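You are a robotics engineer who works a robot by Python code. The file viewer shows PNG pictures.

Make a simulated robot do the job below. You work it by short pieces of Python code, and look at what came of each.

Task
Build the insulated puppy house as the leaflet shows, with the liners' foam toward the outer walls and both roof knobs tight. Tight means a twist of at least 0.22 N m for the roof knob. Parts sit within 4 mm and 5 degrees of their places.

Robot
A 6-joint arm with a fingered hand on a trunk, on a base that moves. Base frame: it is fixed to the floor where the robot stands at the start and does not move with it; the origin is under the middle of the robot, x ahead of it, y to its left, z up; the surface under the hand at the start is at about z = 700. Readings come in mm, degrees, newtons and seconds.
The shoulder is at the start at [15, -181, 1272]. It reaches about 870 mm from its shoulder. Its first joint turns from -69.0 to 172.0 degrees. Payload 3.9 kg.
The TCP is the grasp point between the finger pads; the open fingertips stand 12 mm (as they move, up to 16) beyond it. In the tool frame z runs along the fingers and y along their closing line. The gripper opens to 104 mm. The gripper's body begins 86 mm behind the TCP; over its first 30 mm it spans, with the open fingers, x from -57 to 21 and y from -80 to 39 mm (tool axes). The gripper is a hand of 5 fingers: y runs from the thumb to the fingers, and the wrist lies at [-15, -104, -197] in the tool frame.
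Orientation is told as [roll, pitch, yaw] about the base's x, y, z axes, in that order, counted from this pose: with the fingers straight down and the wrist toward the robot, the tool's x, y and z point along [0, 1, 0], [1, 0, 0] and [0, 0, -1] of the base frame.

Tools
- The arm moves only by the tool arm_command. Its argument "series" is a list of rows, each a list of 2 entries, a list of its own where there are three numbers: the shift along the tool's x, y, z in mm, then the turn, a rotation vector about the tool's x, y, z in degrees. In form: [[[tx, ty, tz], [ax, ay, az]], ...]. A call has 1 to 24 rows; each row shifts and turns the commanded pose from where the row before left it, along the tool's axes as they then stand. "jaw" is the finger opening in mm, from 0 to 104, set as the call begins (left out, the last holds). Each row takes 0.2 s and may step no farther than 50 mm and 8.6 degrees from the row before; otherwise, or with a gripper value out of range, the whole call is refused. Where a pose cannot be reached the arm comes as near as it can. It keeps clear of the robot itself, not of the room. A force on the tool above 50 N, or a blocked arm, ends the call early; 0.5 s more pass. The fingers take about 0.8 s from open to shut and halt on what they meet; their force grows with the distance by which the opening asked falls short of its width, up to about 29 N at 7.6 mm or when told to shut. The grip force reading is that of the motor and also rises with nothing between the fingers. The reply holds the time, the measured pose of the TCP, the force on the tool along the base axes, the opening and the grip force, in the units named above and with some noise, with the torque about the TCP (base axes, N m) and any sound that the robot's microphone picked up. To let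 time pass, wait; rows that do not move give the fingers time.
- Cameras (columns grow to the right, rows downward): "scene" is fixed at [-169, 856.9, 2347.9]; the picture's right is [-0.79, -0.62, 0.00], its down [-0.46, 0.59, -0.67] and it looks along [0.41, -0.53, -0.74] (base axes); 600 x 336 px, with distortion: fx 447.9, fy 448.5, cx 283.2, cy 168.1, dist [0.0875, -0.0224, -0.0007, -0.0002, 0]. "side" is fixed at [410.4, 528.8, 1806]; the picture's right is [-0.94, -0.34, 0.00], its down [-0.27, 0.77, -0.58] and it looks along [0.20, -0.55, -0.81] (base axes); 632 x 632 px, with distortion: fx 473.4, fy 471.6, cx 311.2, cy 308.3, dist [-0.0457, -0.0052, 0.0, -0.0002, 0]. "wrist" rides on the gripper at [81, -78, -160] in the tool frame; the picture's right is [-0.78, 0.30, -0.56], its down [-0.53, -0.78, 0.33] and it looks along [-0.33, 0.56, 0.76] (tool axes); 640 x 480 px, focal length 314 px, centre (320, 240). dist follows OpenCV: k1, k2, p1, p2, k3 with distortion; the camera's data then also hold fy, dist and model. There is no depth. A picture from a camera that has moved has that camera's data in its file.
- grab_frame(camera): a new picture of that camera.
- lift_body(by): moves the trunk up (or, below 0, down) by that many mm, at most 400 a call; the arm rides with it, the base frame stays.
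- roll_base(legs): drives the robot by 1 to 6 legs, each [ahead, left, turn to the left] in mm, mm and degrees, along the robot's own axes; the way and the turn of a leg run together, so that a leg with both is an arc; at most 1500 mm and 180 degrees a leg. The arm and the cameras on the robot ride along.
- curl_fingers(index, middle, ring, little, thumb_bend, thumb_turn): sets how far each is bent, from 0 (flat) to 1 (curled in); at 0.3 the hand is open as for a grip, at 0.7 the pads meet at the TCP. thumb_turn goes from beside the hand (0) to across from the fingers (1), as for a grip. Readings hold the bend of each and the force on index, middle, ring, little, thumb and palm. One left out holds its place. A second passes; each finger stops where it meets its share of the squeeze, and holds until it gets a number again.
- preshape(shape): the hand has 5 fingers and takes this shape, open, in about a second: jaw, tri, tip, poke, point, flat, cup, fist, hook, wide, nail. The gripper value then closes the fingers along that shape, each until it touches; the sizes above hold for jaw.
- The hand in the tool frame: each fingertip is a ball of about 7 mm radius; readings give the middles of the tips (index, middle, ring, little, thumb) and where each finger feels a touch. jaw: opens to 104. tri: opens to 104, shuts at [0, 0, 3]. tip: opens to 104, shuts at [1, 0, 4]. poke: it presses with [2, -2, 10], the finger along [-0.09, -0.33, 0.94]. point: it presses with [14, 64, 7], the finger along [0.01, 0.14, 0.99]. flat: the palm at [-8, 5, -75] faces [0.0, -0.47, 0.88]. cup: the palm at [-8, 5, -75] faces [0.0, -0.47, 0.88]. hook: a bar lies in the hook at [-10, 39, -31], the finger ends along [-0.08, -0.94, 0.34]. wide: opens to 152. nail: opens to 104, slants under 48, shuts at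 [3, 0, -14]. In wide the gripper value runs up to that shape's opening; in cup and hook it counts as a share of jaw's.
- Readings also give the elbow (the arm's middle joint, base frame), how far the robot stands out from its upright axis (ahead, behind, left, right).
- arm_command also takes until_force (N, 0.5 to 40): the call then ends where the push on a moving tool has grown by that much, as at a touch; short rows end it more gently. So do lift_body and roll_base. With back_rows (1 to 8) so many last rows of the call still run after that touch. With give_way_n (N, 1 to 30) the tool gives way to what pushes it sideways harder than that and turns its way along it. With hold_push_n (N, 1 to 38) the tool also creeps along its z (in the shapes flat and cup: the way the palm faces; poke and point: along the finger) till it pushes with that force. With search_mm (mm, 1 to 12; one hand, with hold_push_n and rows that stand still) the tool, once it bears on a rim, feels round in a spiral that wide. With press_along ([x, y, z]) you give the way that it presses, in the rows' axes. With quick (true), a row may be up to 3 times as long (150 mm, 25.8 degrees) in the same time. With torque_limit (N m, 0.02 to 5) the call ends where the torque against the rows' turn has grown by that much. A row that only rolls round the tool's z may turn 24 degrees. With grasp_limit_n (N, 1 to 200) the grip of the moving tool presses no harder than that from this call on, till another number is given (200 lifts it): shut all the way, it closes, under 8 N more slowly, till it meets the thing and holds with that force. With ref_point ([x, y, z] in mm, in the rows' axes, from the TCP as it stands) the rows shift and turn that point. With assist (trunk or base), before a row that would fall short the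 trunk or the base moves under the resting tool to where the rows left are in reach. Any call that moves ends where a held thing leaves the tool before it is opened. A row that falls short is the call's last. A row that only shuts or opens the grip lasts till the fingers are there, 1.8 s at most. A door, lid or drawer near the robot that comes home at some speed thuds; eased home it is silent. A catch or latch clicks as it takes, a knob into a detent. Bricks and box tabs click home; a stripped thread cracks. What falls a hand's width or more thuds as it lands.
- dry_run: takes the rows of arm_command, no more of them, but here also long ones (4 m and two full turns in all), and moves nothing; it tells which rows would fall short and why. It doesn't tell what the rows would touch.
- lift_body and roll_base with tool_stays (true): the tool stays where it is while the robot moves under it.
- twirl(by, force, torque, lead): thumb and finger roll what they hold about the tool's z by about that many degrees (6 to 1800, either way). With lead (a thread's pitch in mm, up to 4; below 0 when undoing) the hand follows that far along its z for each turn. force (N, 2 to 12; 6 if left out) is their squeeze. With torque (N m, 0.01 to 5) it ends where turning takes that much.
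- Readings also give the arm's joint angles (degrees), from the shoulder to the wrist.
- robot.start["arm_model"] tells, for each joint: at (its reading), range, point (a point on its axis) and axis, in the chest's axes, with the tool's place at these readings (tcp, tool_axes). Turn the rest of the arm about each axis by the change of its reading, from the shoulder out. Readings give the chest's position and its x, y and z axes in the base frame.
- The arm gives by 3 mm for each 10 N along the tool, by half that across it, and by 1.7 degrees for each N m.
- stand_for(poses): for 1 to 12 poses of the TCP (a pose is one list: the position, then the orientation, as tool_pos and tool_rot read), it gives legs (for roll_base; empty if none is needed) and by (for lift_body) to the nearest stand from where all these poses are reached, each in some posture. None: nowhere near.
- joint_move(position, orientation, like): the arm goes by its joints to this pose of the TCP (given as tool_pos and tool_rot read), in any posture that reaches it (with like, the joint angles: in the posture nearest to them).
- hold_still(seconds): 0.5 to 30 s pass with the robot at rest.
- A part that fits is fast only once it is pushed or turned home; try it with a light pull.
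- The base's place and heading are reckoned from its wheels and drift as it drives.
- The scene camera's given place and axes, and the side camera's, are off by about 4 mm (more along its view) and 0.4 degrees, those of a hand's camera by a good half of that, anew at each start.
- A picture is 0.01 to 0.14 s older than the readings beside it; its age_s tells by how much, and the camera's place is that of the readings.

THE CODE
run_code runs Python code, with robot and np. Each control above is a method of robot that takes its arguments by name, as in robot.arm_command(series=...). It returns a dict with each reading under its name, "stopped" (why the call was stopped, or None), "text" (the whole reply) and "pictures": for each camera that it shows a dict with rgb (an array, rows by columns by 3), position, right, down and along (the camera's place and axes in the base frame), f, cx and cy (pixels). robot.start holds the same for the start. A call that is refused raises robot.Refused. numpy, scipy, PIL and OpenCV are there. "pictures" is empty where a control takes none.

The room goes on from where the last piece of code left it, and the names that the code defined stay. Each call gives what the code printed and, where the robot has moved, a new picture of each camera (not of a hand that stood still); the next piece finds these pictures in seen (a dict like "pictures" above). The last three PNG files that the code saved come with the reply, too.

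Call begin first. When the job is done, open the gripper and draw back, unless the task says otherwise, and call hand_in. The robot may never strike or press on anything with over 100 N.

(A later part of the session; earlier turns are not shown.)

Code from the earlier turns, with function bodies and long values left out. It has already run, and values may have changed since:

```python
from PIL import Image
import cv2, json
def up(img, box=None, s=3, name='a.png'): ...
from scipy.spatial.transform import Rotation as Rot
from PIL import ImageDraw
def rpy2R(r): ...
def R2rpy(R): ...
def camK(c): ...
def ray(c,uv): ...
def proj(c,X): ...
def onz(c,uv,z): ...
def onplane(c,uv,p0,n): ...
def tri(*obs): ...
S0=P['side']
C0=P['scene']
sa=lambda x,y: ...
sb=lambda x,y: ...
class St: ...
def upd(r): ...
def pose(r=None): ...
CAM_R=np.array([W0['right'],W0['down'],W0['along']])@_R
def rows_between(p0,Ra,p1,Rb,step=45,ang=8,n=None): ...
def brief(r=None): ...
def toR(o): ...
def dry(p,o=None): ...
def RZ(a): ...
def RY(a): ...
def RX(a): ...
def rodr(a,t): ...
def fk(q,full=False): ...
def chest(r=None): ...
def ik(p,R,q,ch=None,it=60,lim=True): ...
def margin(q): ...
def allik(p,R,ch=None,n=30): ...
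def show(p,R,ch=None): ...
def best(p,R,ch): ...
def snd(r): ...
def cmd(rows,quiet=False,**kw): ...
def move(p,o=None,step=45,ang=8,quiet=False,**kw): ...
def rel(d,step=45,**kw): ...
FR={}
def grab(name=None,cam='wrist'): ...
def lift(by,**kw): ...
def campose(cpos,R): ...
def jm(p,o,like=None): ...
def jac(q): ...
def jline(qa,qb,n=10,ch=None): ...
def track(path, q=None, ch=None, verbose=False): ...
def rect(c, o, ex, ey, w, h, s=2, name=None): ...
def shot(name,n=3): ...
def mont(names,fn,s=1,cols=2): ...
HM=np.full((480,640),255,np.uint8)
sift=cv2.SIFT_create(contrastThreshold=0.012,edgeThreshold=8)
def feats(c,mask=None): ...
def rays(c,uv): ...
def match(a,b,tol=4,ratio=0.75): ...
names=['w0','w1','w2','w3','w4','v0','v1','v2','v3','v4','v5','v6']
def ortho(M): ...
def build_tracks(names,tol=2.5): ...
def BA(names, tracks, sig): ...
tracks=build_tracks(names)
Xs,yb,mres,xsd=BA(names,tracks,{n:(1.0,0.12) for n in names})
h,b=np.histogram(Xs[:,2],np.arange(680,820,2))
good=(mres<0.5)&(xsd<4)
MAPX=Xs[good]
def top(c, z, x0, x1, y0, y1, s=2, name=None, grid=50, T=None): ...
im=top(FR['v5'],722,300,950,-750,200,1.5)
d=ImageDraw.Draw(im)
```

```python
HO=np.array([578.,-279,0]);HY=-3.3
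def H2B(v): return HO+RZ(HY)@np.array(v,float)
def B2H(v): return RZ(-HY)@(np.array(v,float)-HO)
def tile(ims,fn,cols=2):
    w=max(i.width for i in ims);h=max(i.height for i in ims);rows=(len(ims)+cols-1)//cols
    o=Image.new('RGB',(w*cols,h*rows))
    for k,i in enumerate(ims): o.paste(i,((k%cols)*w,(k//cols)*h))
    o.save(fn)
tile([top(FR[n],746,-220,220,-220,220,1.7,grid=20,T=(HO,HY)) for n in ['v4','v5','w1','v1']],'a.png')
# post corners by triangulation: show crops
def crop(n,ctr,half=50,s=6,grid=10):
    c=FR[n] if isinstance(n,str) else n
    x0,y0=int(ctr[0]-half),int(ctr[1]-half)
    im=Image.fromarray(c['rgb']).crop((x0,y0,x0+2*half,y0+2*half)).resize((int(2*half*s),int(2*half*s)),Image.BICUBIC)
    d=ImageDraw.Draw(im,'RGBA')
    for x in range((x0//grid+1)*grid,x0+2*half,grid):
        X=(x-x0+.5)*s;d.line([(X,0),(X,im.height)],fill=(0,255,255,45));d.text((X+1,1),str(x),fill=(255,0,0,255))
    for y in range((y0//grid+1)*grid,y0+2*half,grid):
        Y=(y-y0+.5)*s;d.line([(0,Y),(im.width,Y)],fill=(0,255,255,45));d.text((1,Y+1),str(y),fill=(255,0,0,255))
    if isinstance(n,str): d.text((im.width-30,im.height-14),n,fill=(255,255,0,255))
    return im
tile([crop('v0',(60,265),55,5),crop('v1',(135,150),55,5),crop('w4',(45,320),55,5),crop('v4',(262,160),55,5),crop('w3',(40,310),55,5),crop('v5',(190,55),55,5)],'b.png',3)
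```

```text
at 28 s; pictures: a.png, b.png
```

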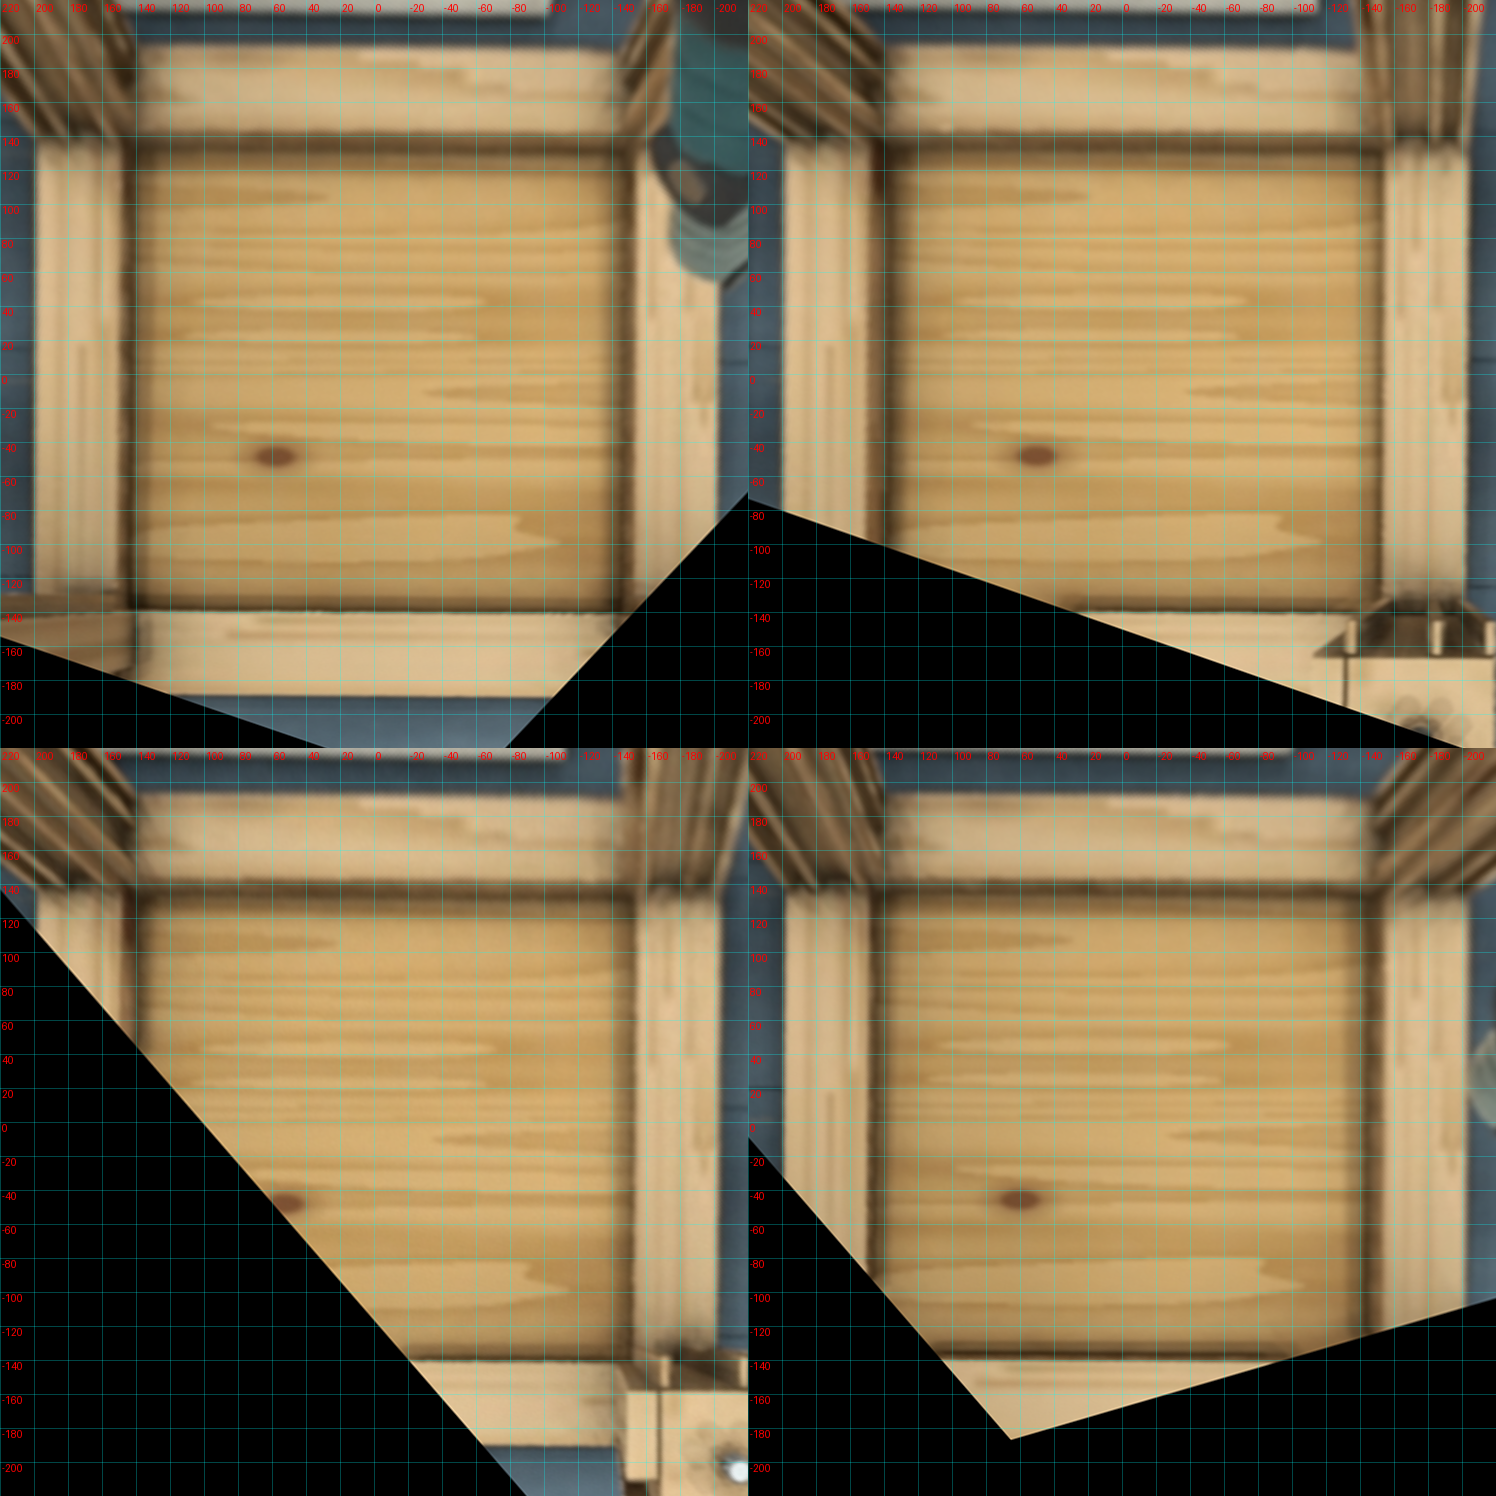

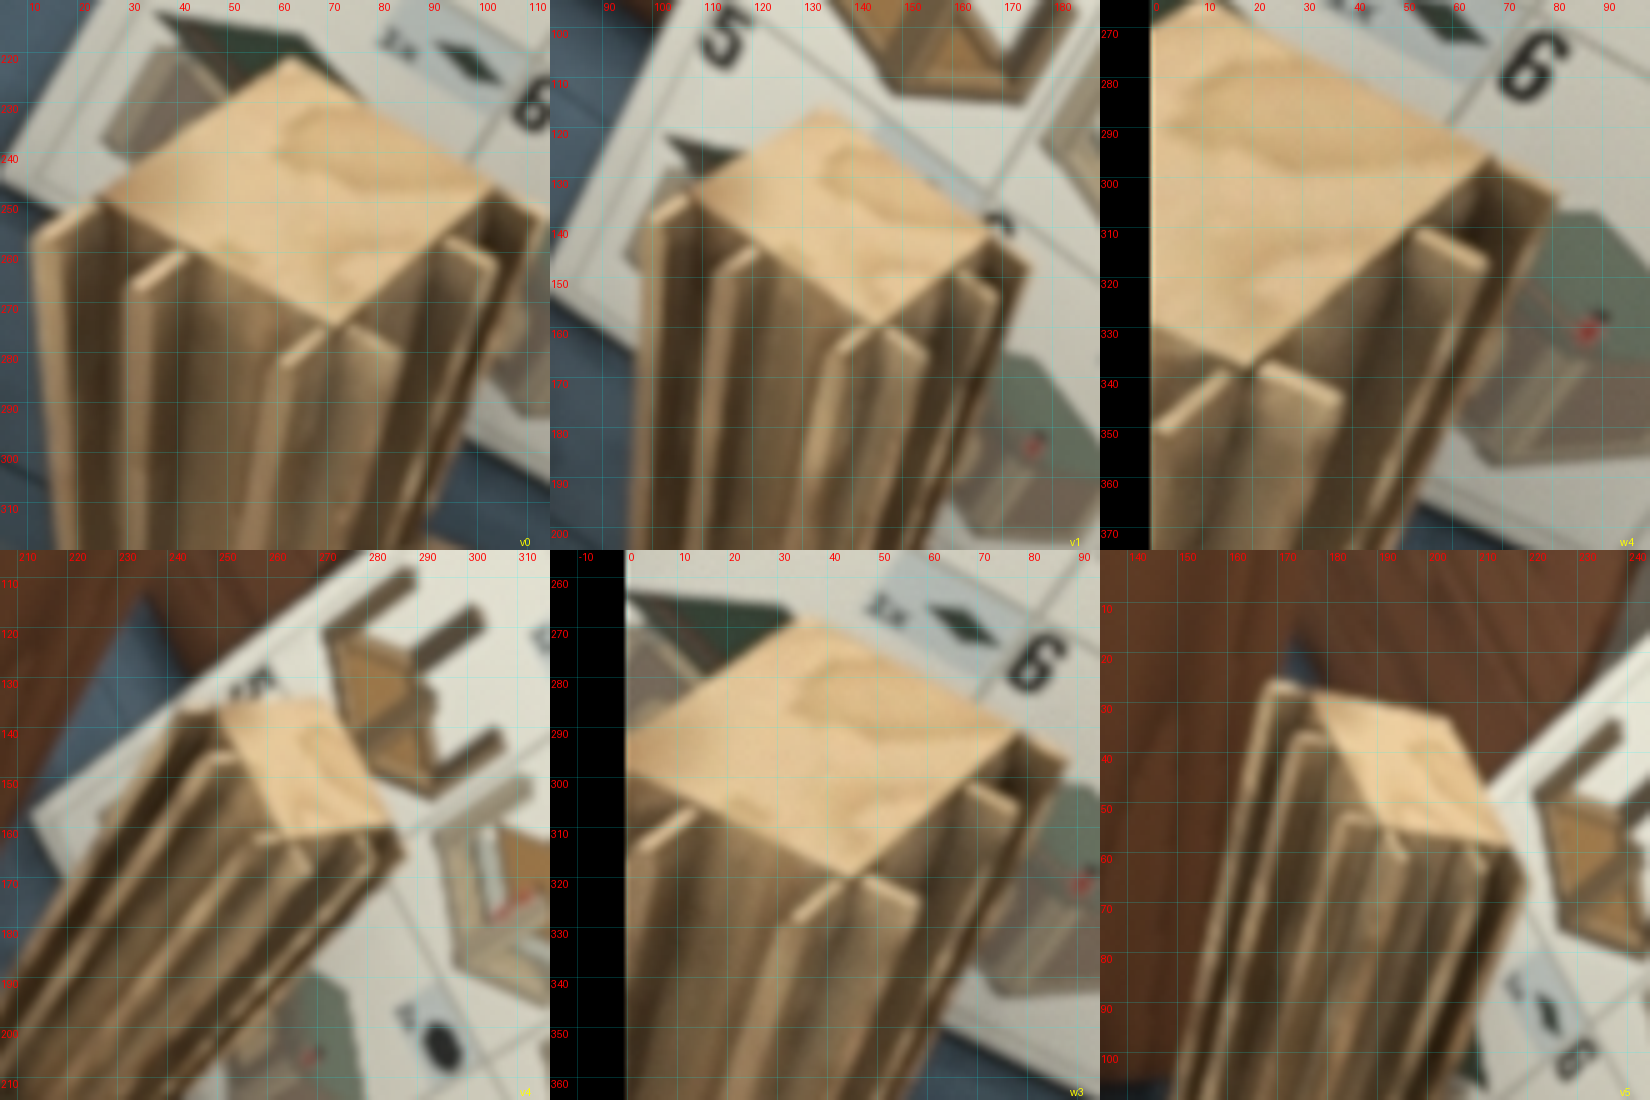

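```python
HO=H2B([1.7,-1.5,0]);HY=-3.55
def T3(**o):
    X,r=tri(*[(FR[k],v) for k,v in o.items()]);print(X,'H',B2H(X),'res',r);return X
T3(v0=(71.5,274.6),v1=(144.8,159.6),w4=(18.5,338),w3=(44.5,320),v4=(263.5,162),v5=(192.5,55))
T3(v0=(103.5,247.3),v1=(167.3,142),w4=(67.5,296),w3=(78.5,291),v4=(284.3,159.3),v5=(217,59))
T3(v0=(62.8,221),v1=(134,115.5),w3=(36,268),v4=(271,134),v5=(204,33))
T3(v0=(24.5,249),v1=(107.5,133),v4=(249.5,136),v5=(177,28.5))
tile([crop('w1',(92,435),60,6),crop('v5',(45,405),55,6),crop('w0',(120,420),90,4),crop('w1',(245,215),40,8)],'b.png',2)
```

```text
[ 733.3 -137.   983.9] H [144.5 152.9 983.9] res [0.4 0.2 0.5 0.3 0.8 1.9]
[ 776.6 -140.1  977.4] H [187.9 152.4 977.4] res [0.2 0.7 0.3 0.6 0.6 0.5]
[780.  -95.3 978.8] H [188.6 197.4 978.8] res [0.6 0.5 0.6 0.8 1.2]
[736.1 -92.9 983.9] H [144.6 197.  983.9] res [0.5 0.5 0.3 0.7]
at 28 s; pictures: b.png
```

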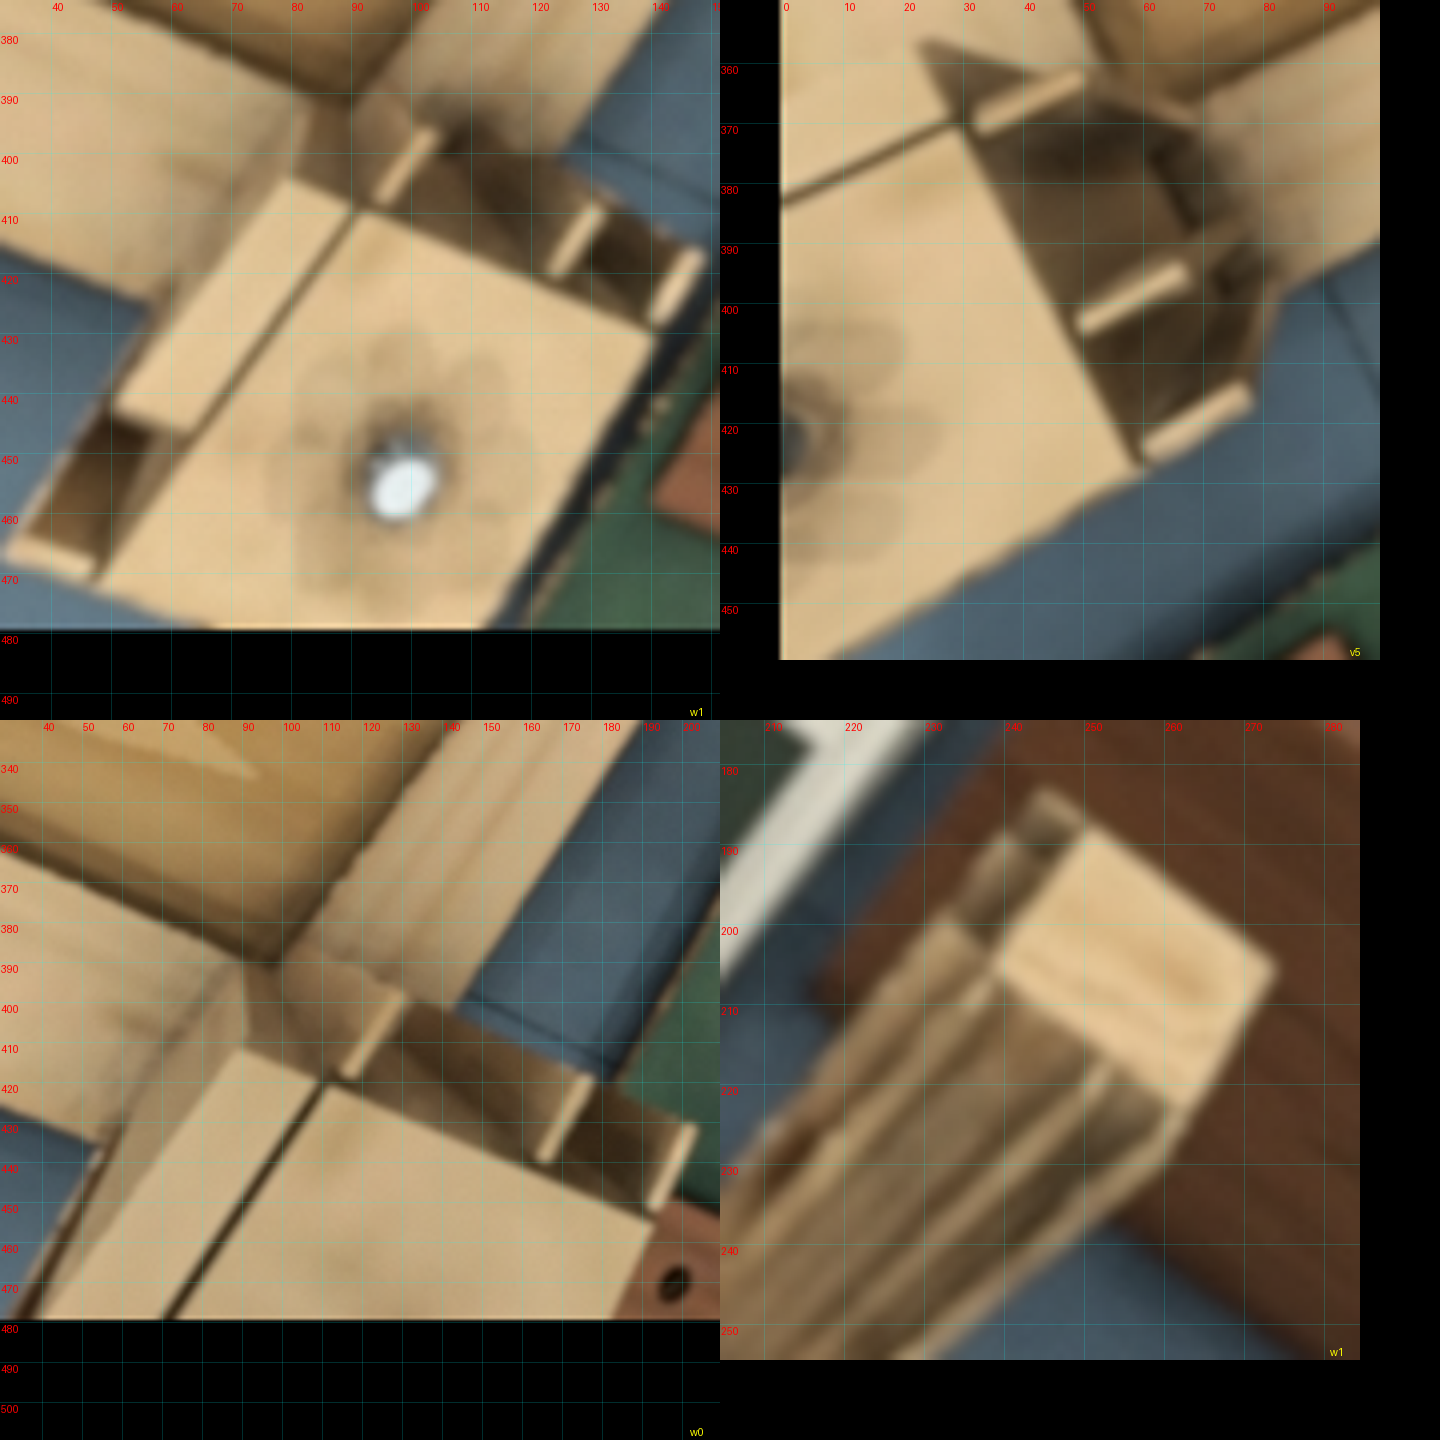

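```python
T3(w1=(92,409.3),v5=(29,371.5),w0=(110,420.5))
T3(w1=(140,430.5),v5=(59,428),w0=(190.5,455.5))
T3(w1=(239,204.5),w0=(298,139.5)) 
def zroof(x): return 983.9-0.14*(x-144.5)
def toproof(n,cx,cy,half=40,s=7,dz=0,grid=5):
    c=FR[n];Rm=RZ(HY)
    o=H2B([cx+half,cy+half,zroof(cx+half)+dz])
    im=Image.fromarray(rect(c,o,Rm@[0,-1,0],Rm@[-1,0,0.14],2*half,2*half,s));d=ImageDraw.Draw(im,'RGBA')
    for k in range(-half,half,grid):
        a=90 if (k%10==0) else 35
        d.line([(0,(half-k)*s),(im.width,(half-k)*s)],fill=(0,255,255,a));d.line([((half-k)*s,0),((half-k)*s,im.width)],fill=(0,255,255,a))
        if k%10==0: d.text((2,(half-k)*s),'%g'%(cx+k),fill=(255,0,0,255));d.text(((half-k)*s+1,2),'%g'%(cy+k),fill=(255,0,0,255))
    d.text((im.width-30,im.height-14),n,fill=(255,255,0,255))
    return im
tile([toproof('w1',-160,-170),toproof('v5',-160,-170),toproof('w0',-160,-170),toproof('v0',160,170),toproof('v1',160,170),toproof('w3',160,170),toproof('w1',160,-170),toproof('w2',160,-170),toproof('w0',160,-170)],'a.png',3)
```

```text
[ 425.4 -425.3 1014. ] H [-145.  -153.9 1014. ] res [0.1 0.2 0.1]
[ 422.5 -471.7 1015.4] H [-145.  -200.4 1015.4] res [0.2 0.2 0.1]
[ 713.9 -443.9  985.2] H [ 144.1 -154.7  985.2] res [0. 0.]
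at 28 s; pictures: a.png
```

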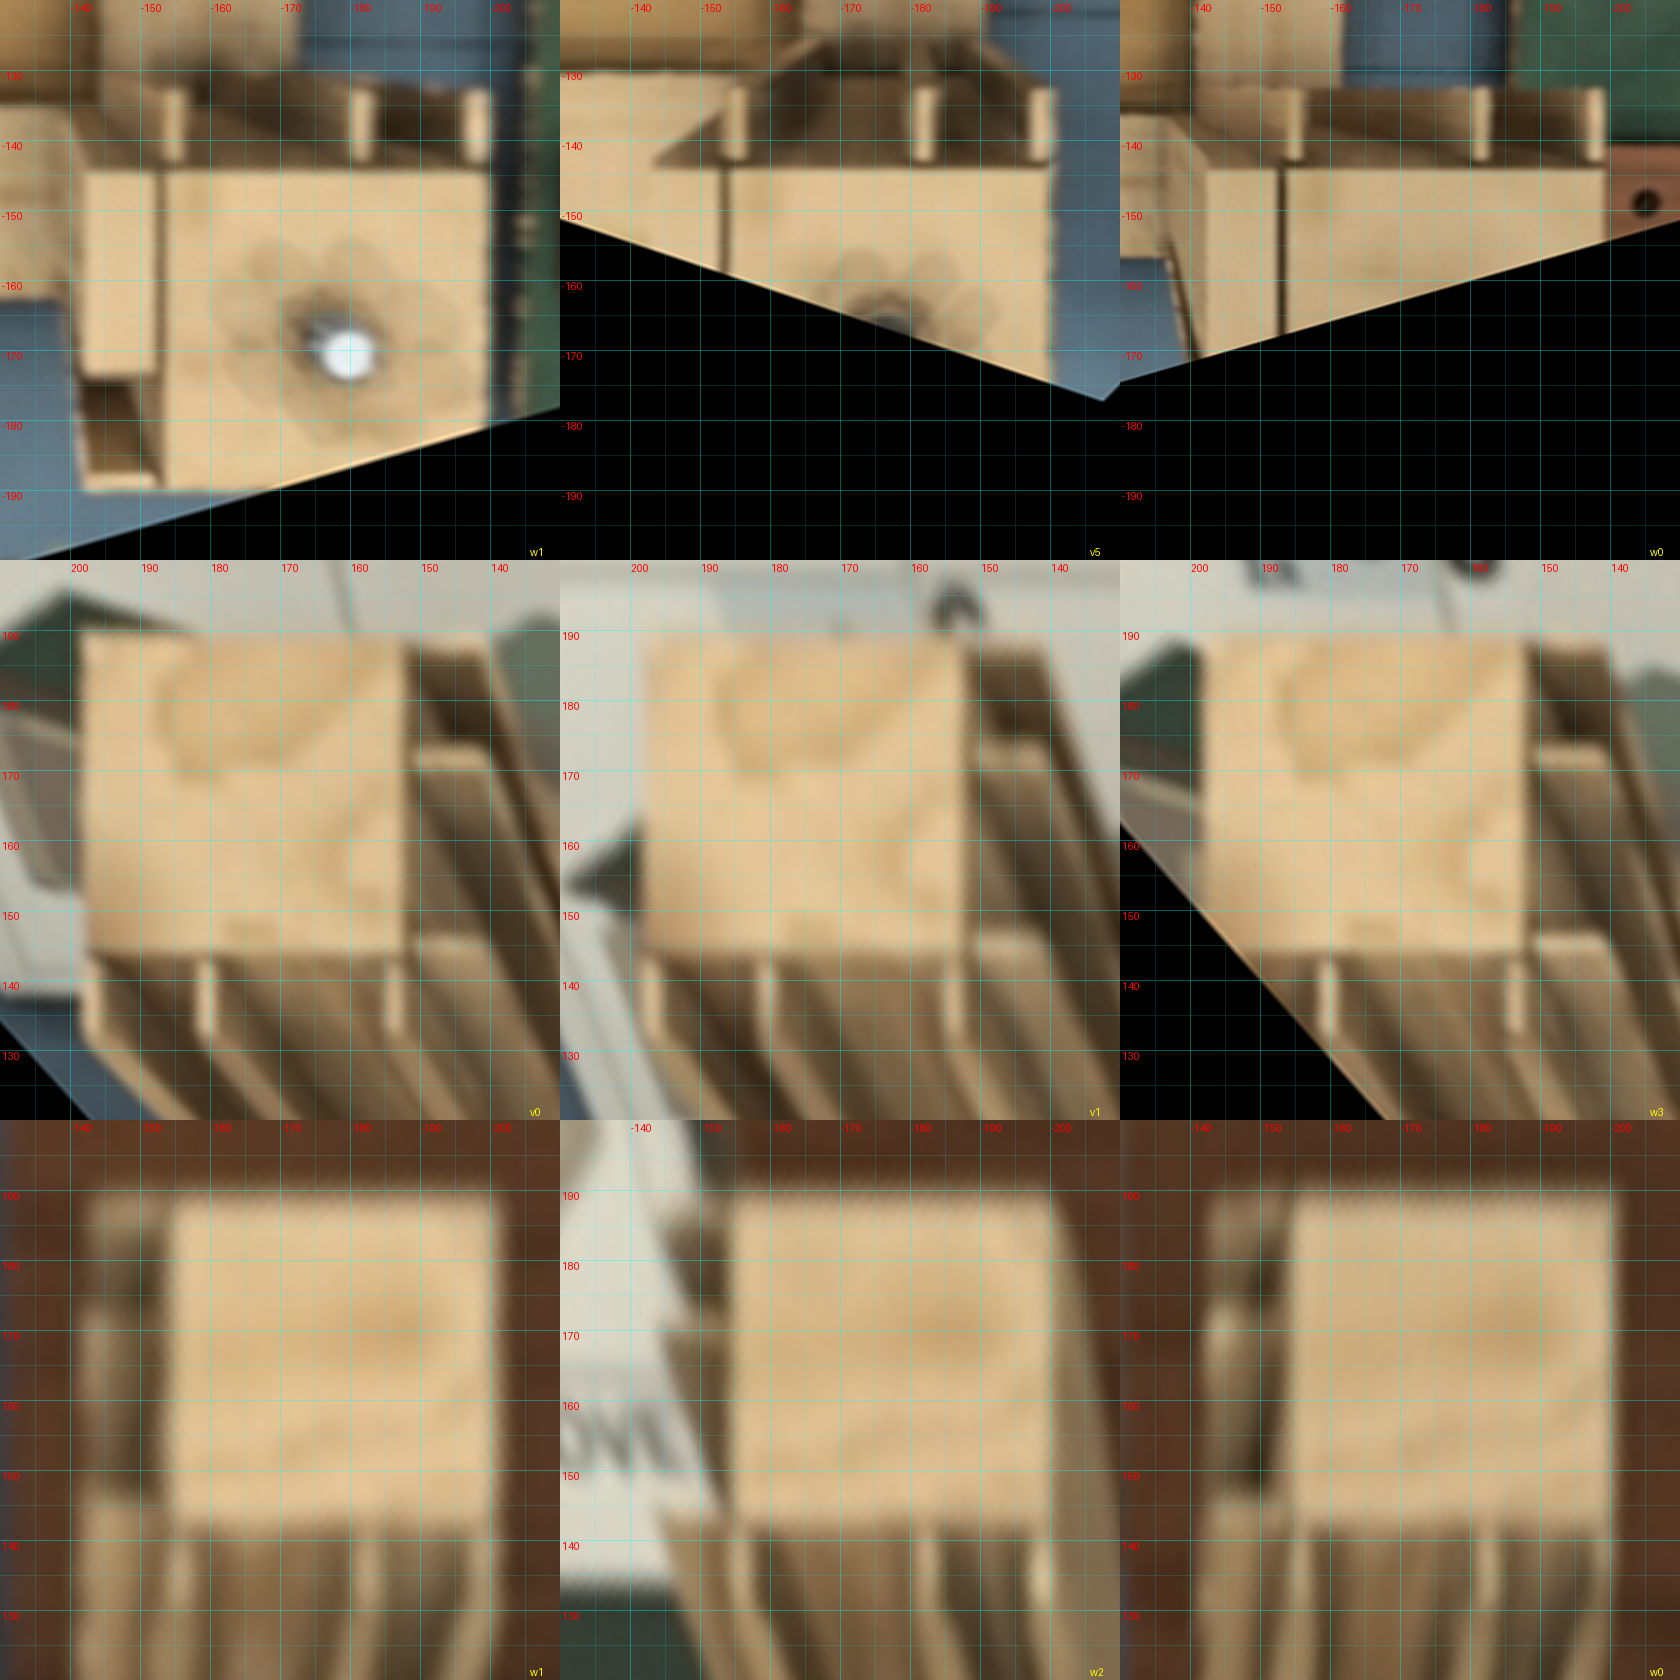

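```python
HO=H2B([0,-0.7,0])
def zroof(x): return 984.3-0.105*(x-144.5)
tile([crop('v6',(280,155),115,3.6),crop('w2',(245,205),115,3.6),crop('w1',(295,195),90,4.6),crop('w0',(355,150),125,3.3)],'a.png',2)
```

```text
at 28 s; pictures: a.png
```

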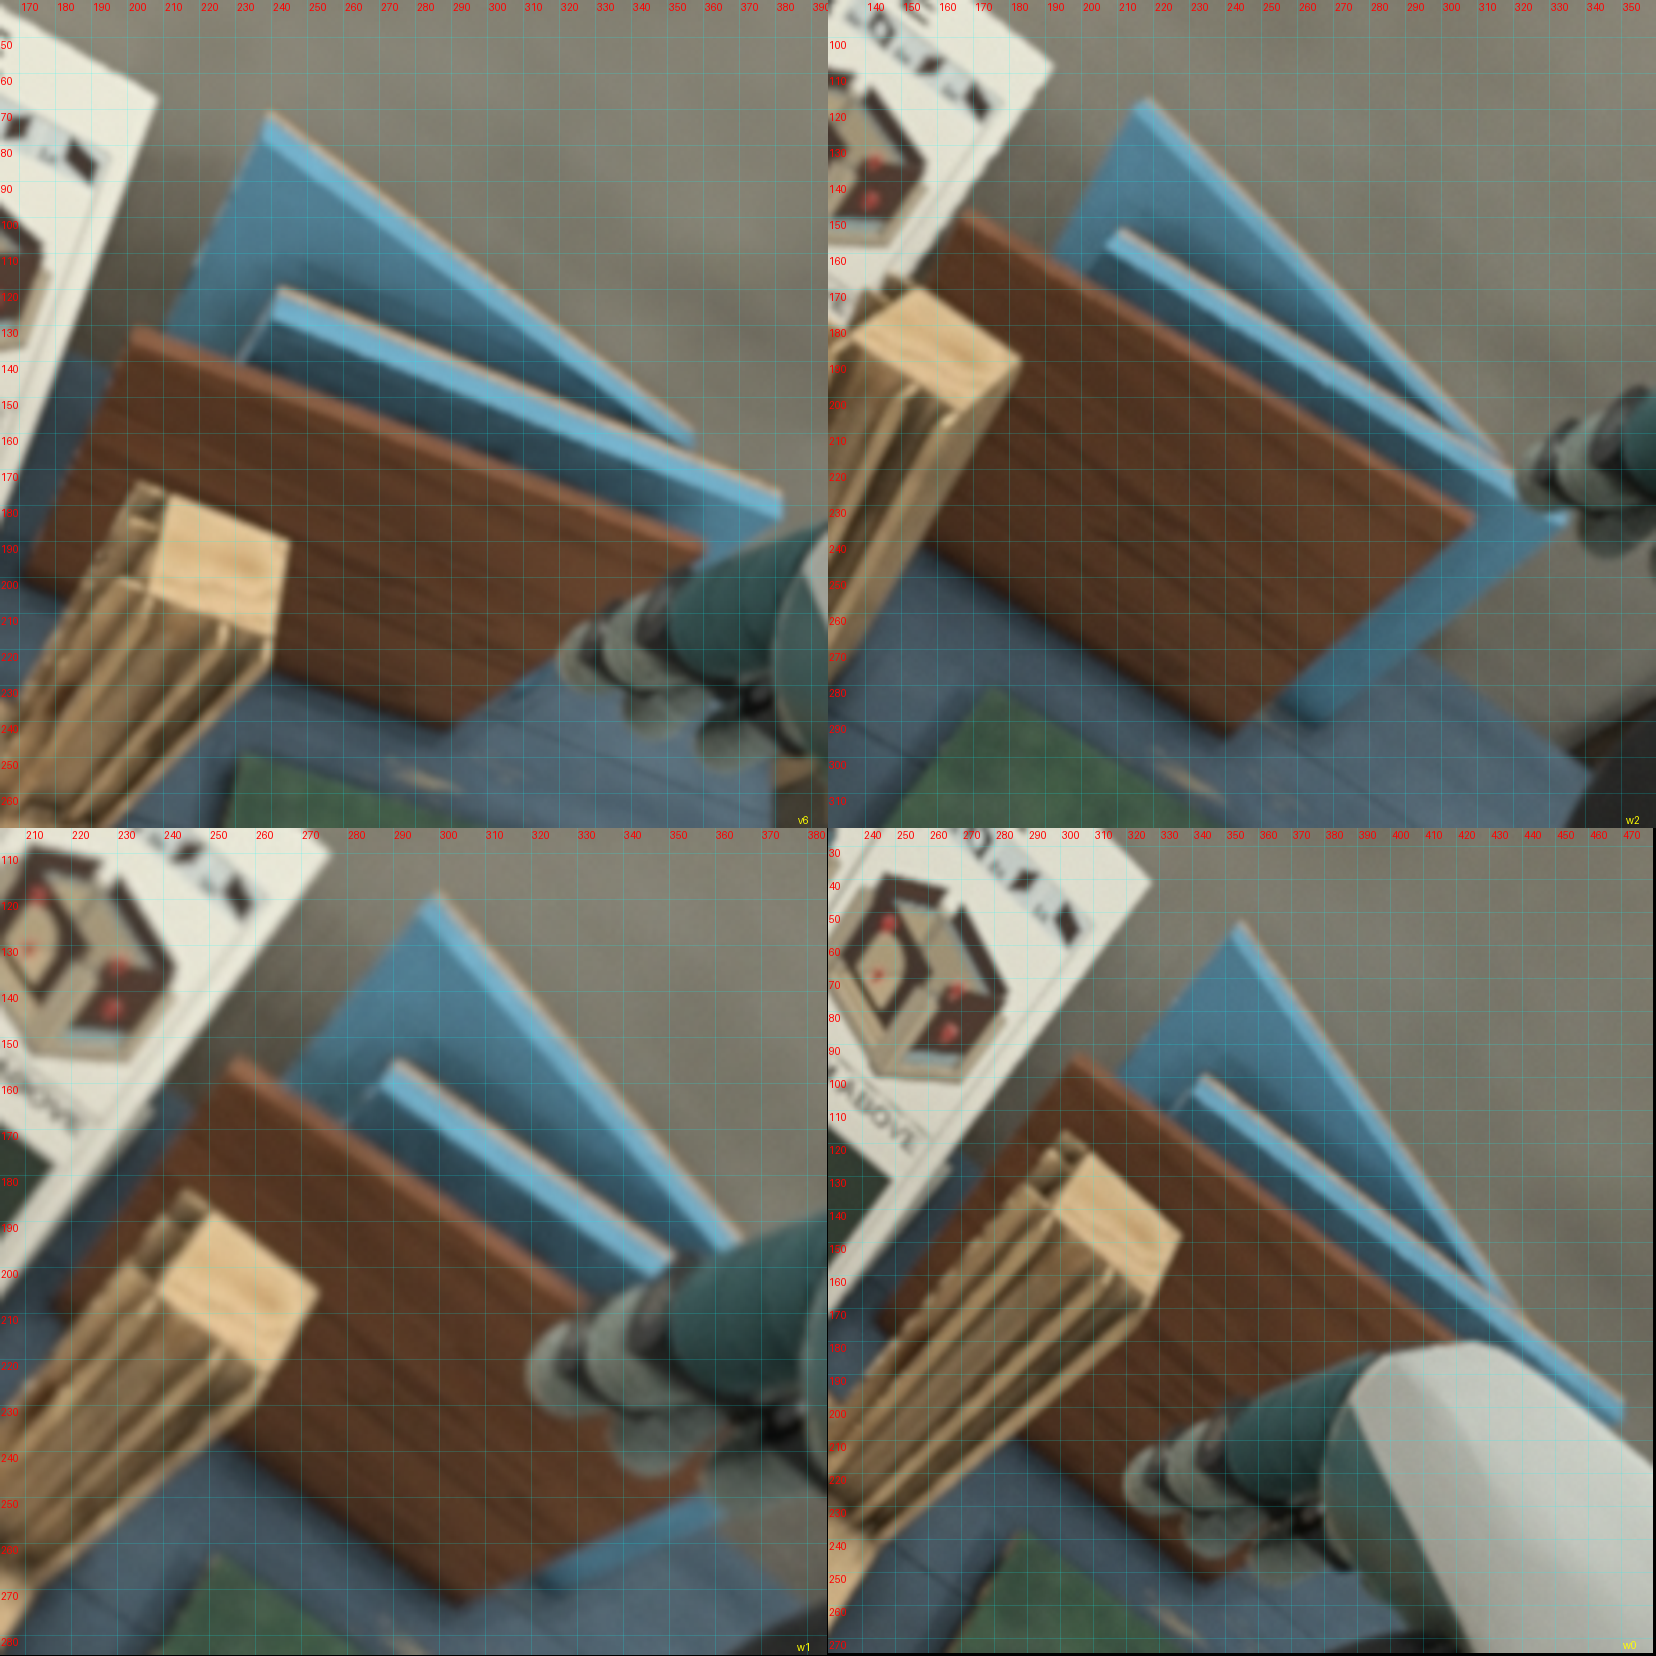

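```python
print('l3 top left back');T3(v6=(239.5,70.5),w2=(218,117),w1=(299.5,118),w0=(355,52.5))
print('l3 top right back');T3(v6=(357.3,158),side=(60+601/2.6-.5,80+99/2.6-.5)) if 'side' in FR else None
FR['side']=S0;FR['scene']=C0
T3(v6=(357.3,158),side=sa(590,98))
print('l2 top left back');T3(v6=(242.5,119),w2=(211,153),w1=(290.8,154.5),w0=(344,98.5))
print('l2 top left front');T3(v6=(240,127.5),w2=(206.5,158.5),w1=(286.5,161),w0=(340,104.5))
print('l2 top right front');T3(v6=(382,184),w2=(335.5,235.5),w0=(470.5,205.5))
print('l2 bottom right front');T3(w2=(266,291.5),w1=(327,269.5))
print('bR top left back');T3(v6=(202.5,130),w2=(168.5,147.5),w1=(256,154),w0=(305.5,92.5))
print('bR top right front');T3(v6=(360.5,193.5),w2=(309.5,235))
print('bR bottom right front');T3(v6=(288,242.5),w2=(241,295),w1=(304.5,274),w0=(345,253.5))
print('bR bottom left front');T3(v6=(172,201),w1=(215,208.5),w0=(243.5,175))
print('leaf TR');T3(v6=(208.8,67),w2=(192.5,108),w1=(276.5,110),w0=(328,41))
print('roof corner');T3(v6=(231.5,249),w2=(175,280),w1=(252,262),w0=(288,237.5))
tile([crop('v2',(110,120),120,3.4),crop('v3',(160,150),160,2.6),crop('v4',(160,110),160,2.6),crop('v1',(80,110),115,3.6)],'a.png',2)
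```

```text
l3 top left back
[ 971.1 -457.4  975.6] H [ 401.7 -151.6  975.6] res [0.5 1.3 0.6 0.4]
l3 top right back
[ 943.9 -731.2  943.7] H [ 391.5 -426.4  943.7] res [0. 0.]
l2 top left back
[ 914.5 -484.3  937.4] H [ 346.9 -181.8  937.4] res [0.6 0.5 0.8 0.3]
l2 top left front
[ 896.8 -483.5  934.8] H [ 329.1 -182.1  934.8] res [0.5 1.1 1.2 1.1]
l2 top right front
[ 876.3 -766.8  974.8] H [ 326.2 -466.2  974.8] res [0.9 1.9 1.2]
l2 bottom right front
[ 886.3 -771.5  691.1] H [ 336.5 -470.3  691.1] res [2.6 2.6]
bR top left back
[ 860.7 -427.8  935.9] H [ 289.7 -128.8  935.9] res [0.6 0.1 0.8 0.4]
bR top right front
[ 832.9 -709.4  974.5] H [ 279.4 -411.6  974.5] res [1.2 1.2]
bR bottom right front
[ 831.4 -708.   701.8] H [ 277.8 -410.3  701.8] res [1.7 1.1 0.  1.6]
bR bottom left front
[ 856.  -428.9  695.1] H [ 285.1 -130.2  695.1] res [2.1 2.2 0.7]
leaf TR
[ 958.7 -413.5  964.7] H [ 386.6 -108.5  964.7] res [0.3 0.5 0.7 0.3]
roof corner
[ 771.  -562.1  722.6] H [ 208.5 -268.4  722.6] res [0.8 1.  1.  1.1]
at 28 s; pictures: a.png
```

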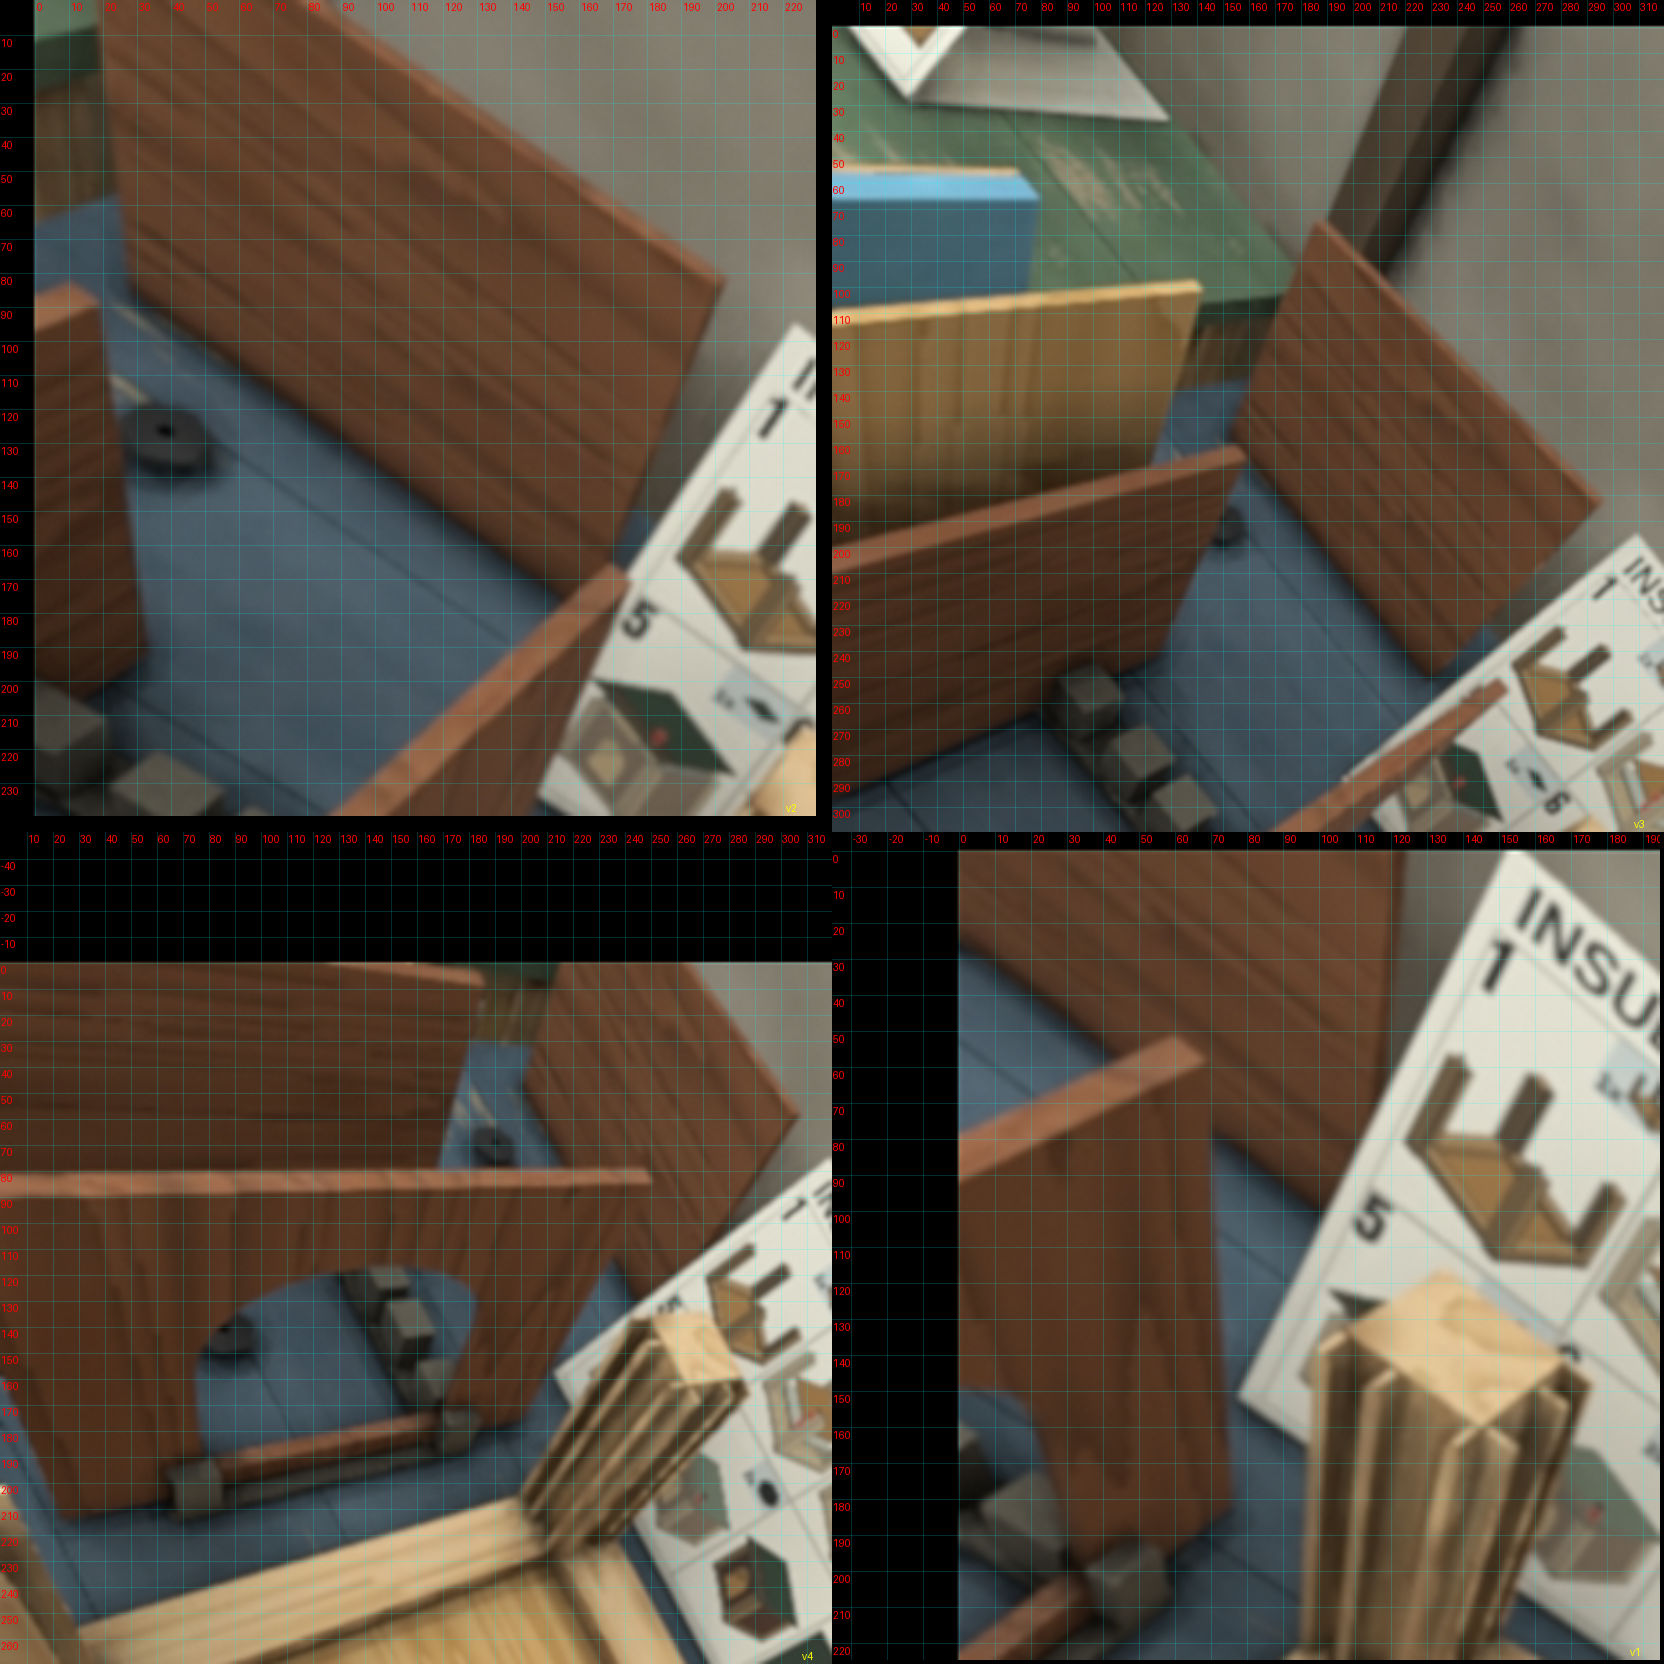

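```python
for uv in [(491,178),(440,330),(356,578)]: print('blue edge',onz(S0,uv,700))
print('green corner',tri((S0,(356,581)),(C0,(237,319))))
print('green back corner',tri((S0,(54,433)),(C0,(120,209))))
print('blue back',onz(FR['v3'],(160,135),700),onz(FR['v2'],(178,152),700),onz(FR['w2'],(292,270),700),onz(FR['w2'],(340,304),700))
print('brownL top right');T3(v2=(203,81),v3=(294.5,181.5),v4=(306,58))
print('brownL top left');T3(v3=(187,75),side=sa(48,830))
print('brownL bottom left');T3(v2=(28,85),v3=(152,160),v4=(200,47))
print('brownL bottom right',onz(FR['v3'],(231,250),700))
print('door top far, near face');T3(v2=(175.5,171),v3=(259,254.5),v4=(250,84.5),v1=(67.5,57.5))
print('door bottom far');T3(v4=(203,175),v1=(76,183))
print('door bottom near',onz(FR['v4'],(25,214),712))
print('br top far');T3(v2=(19,88),v3=(158,166),v4=(186,9))
print('br bottom far');T3(v2=(33,191),v3=(126,240))
print('ply top far');T3(v3=(141,100),side=sa(307,759))
print('lin top far');T3(v3=(79,66),side=sa(224,936))
print('knobA');T3(v2=(39,126.5),v4=(190,66.5),side=sa(260,889))
print('knobB');T3(v3=(42,331),v4=(85.5,141),v5=(25,58))
```

```text
blue edge [ 257.8 -982.3  700. ]
blue edge [ 312.4 -265.1  700. ]
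blue edge [358.1 400.4 700. ]
green corner (array([365.2, 426.1, 816.7]), array([7.9, 7.9]))
green back corner (array([1079. ,  372.7,  804.5]), array([6.1, 6.1]))
blue back [1044.9  365.8  700. ] [1053.2   51.5  700. ] [ 986.9 -820.   700. ] [  972.6 -1004.9   700. ]
brownL top right
[971.2  40.3 973.2] H [370.9 345.2 973.2] res [2.  0.9 1.2]
brownL top left
[981.4 314.2 940.9] H [364.2 619.2 940.9] res [0.5 0.5]
brownL bottom left
[967.5 304.5 718.9] H [351.  608.7 718.9] res [3.7 4.2 1.5]
brownL bottom right [969.4  38.2 700. ]
door top far, near face
[784.3 -16.6 990.6] H [188.  276.9 990.6] res [0.9 0.7 0.4 0.5]
door bottom far
[760.7 -36.8 760. ] H [165.7 255.3 760. ] res [1.6 1.6]
door bottom near [484.3   5.3 712. ]
br top far
[799.1 171.7 940.3] H [191.1 465.7 940.3] res [0.7 0.8 0.2]
br bottom far
[796.1 169.3 717.7] H [188.2 463.1 717.7] res [0.8 0.8]
ply top far
[ 788.3  219.4 1015.7] H [ 177.3  512.7 1015.7] res [0.8 0.8]
lin top far
[807.6 341.2 947.2] H [189.1 635.4 947.2] res [0.8 0.8]
knobA
[902.4 241.  725.5] H [289.9 541.2 725.5] res [2.2 2.  1.7]
knobB
[617.7 111.1 708.5] H [ 13.7 394.  708.5] res [0.3 1.2 1.5]
at 28 s; pictures: none, as the robot has not moved
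```

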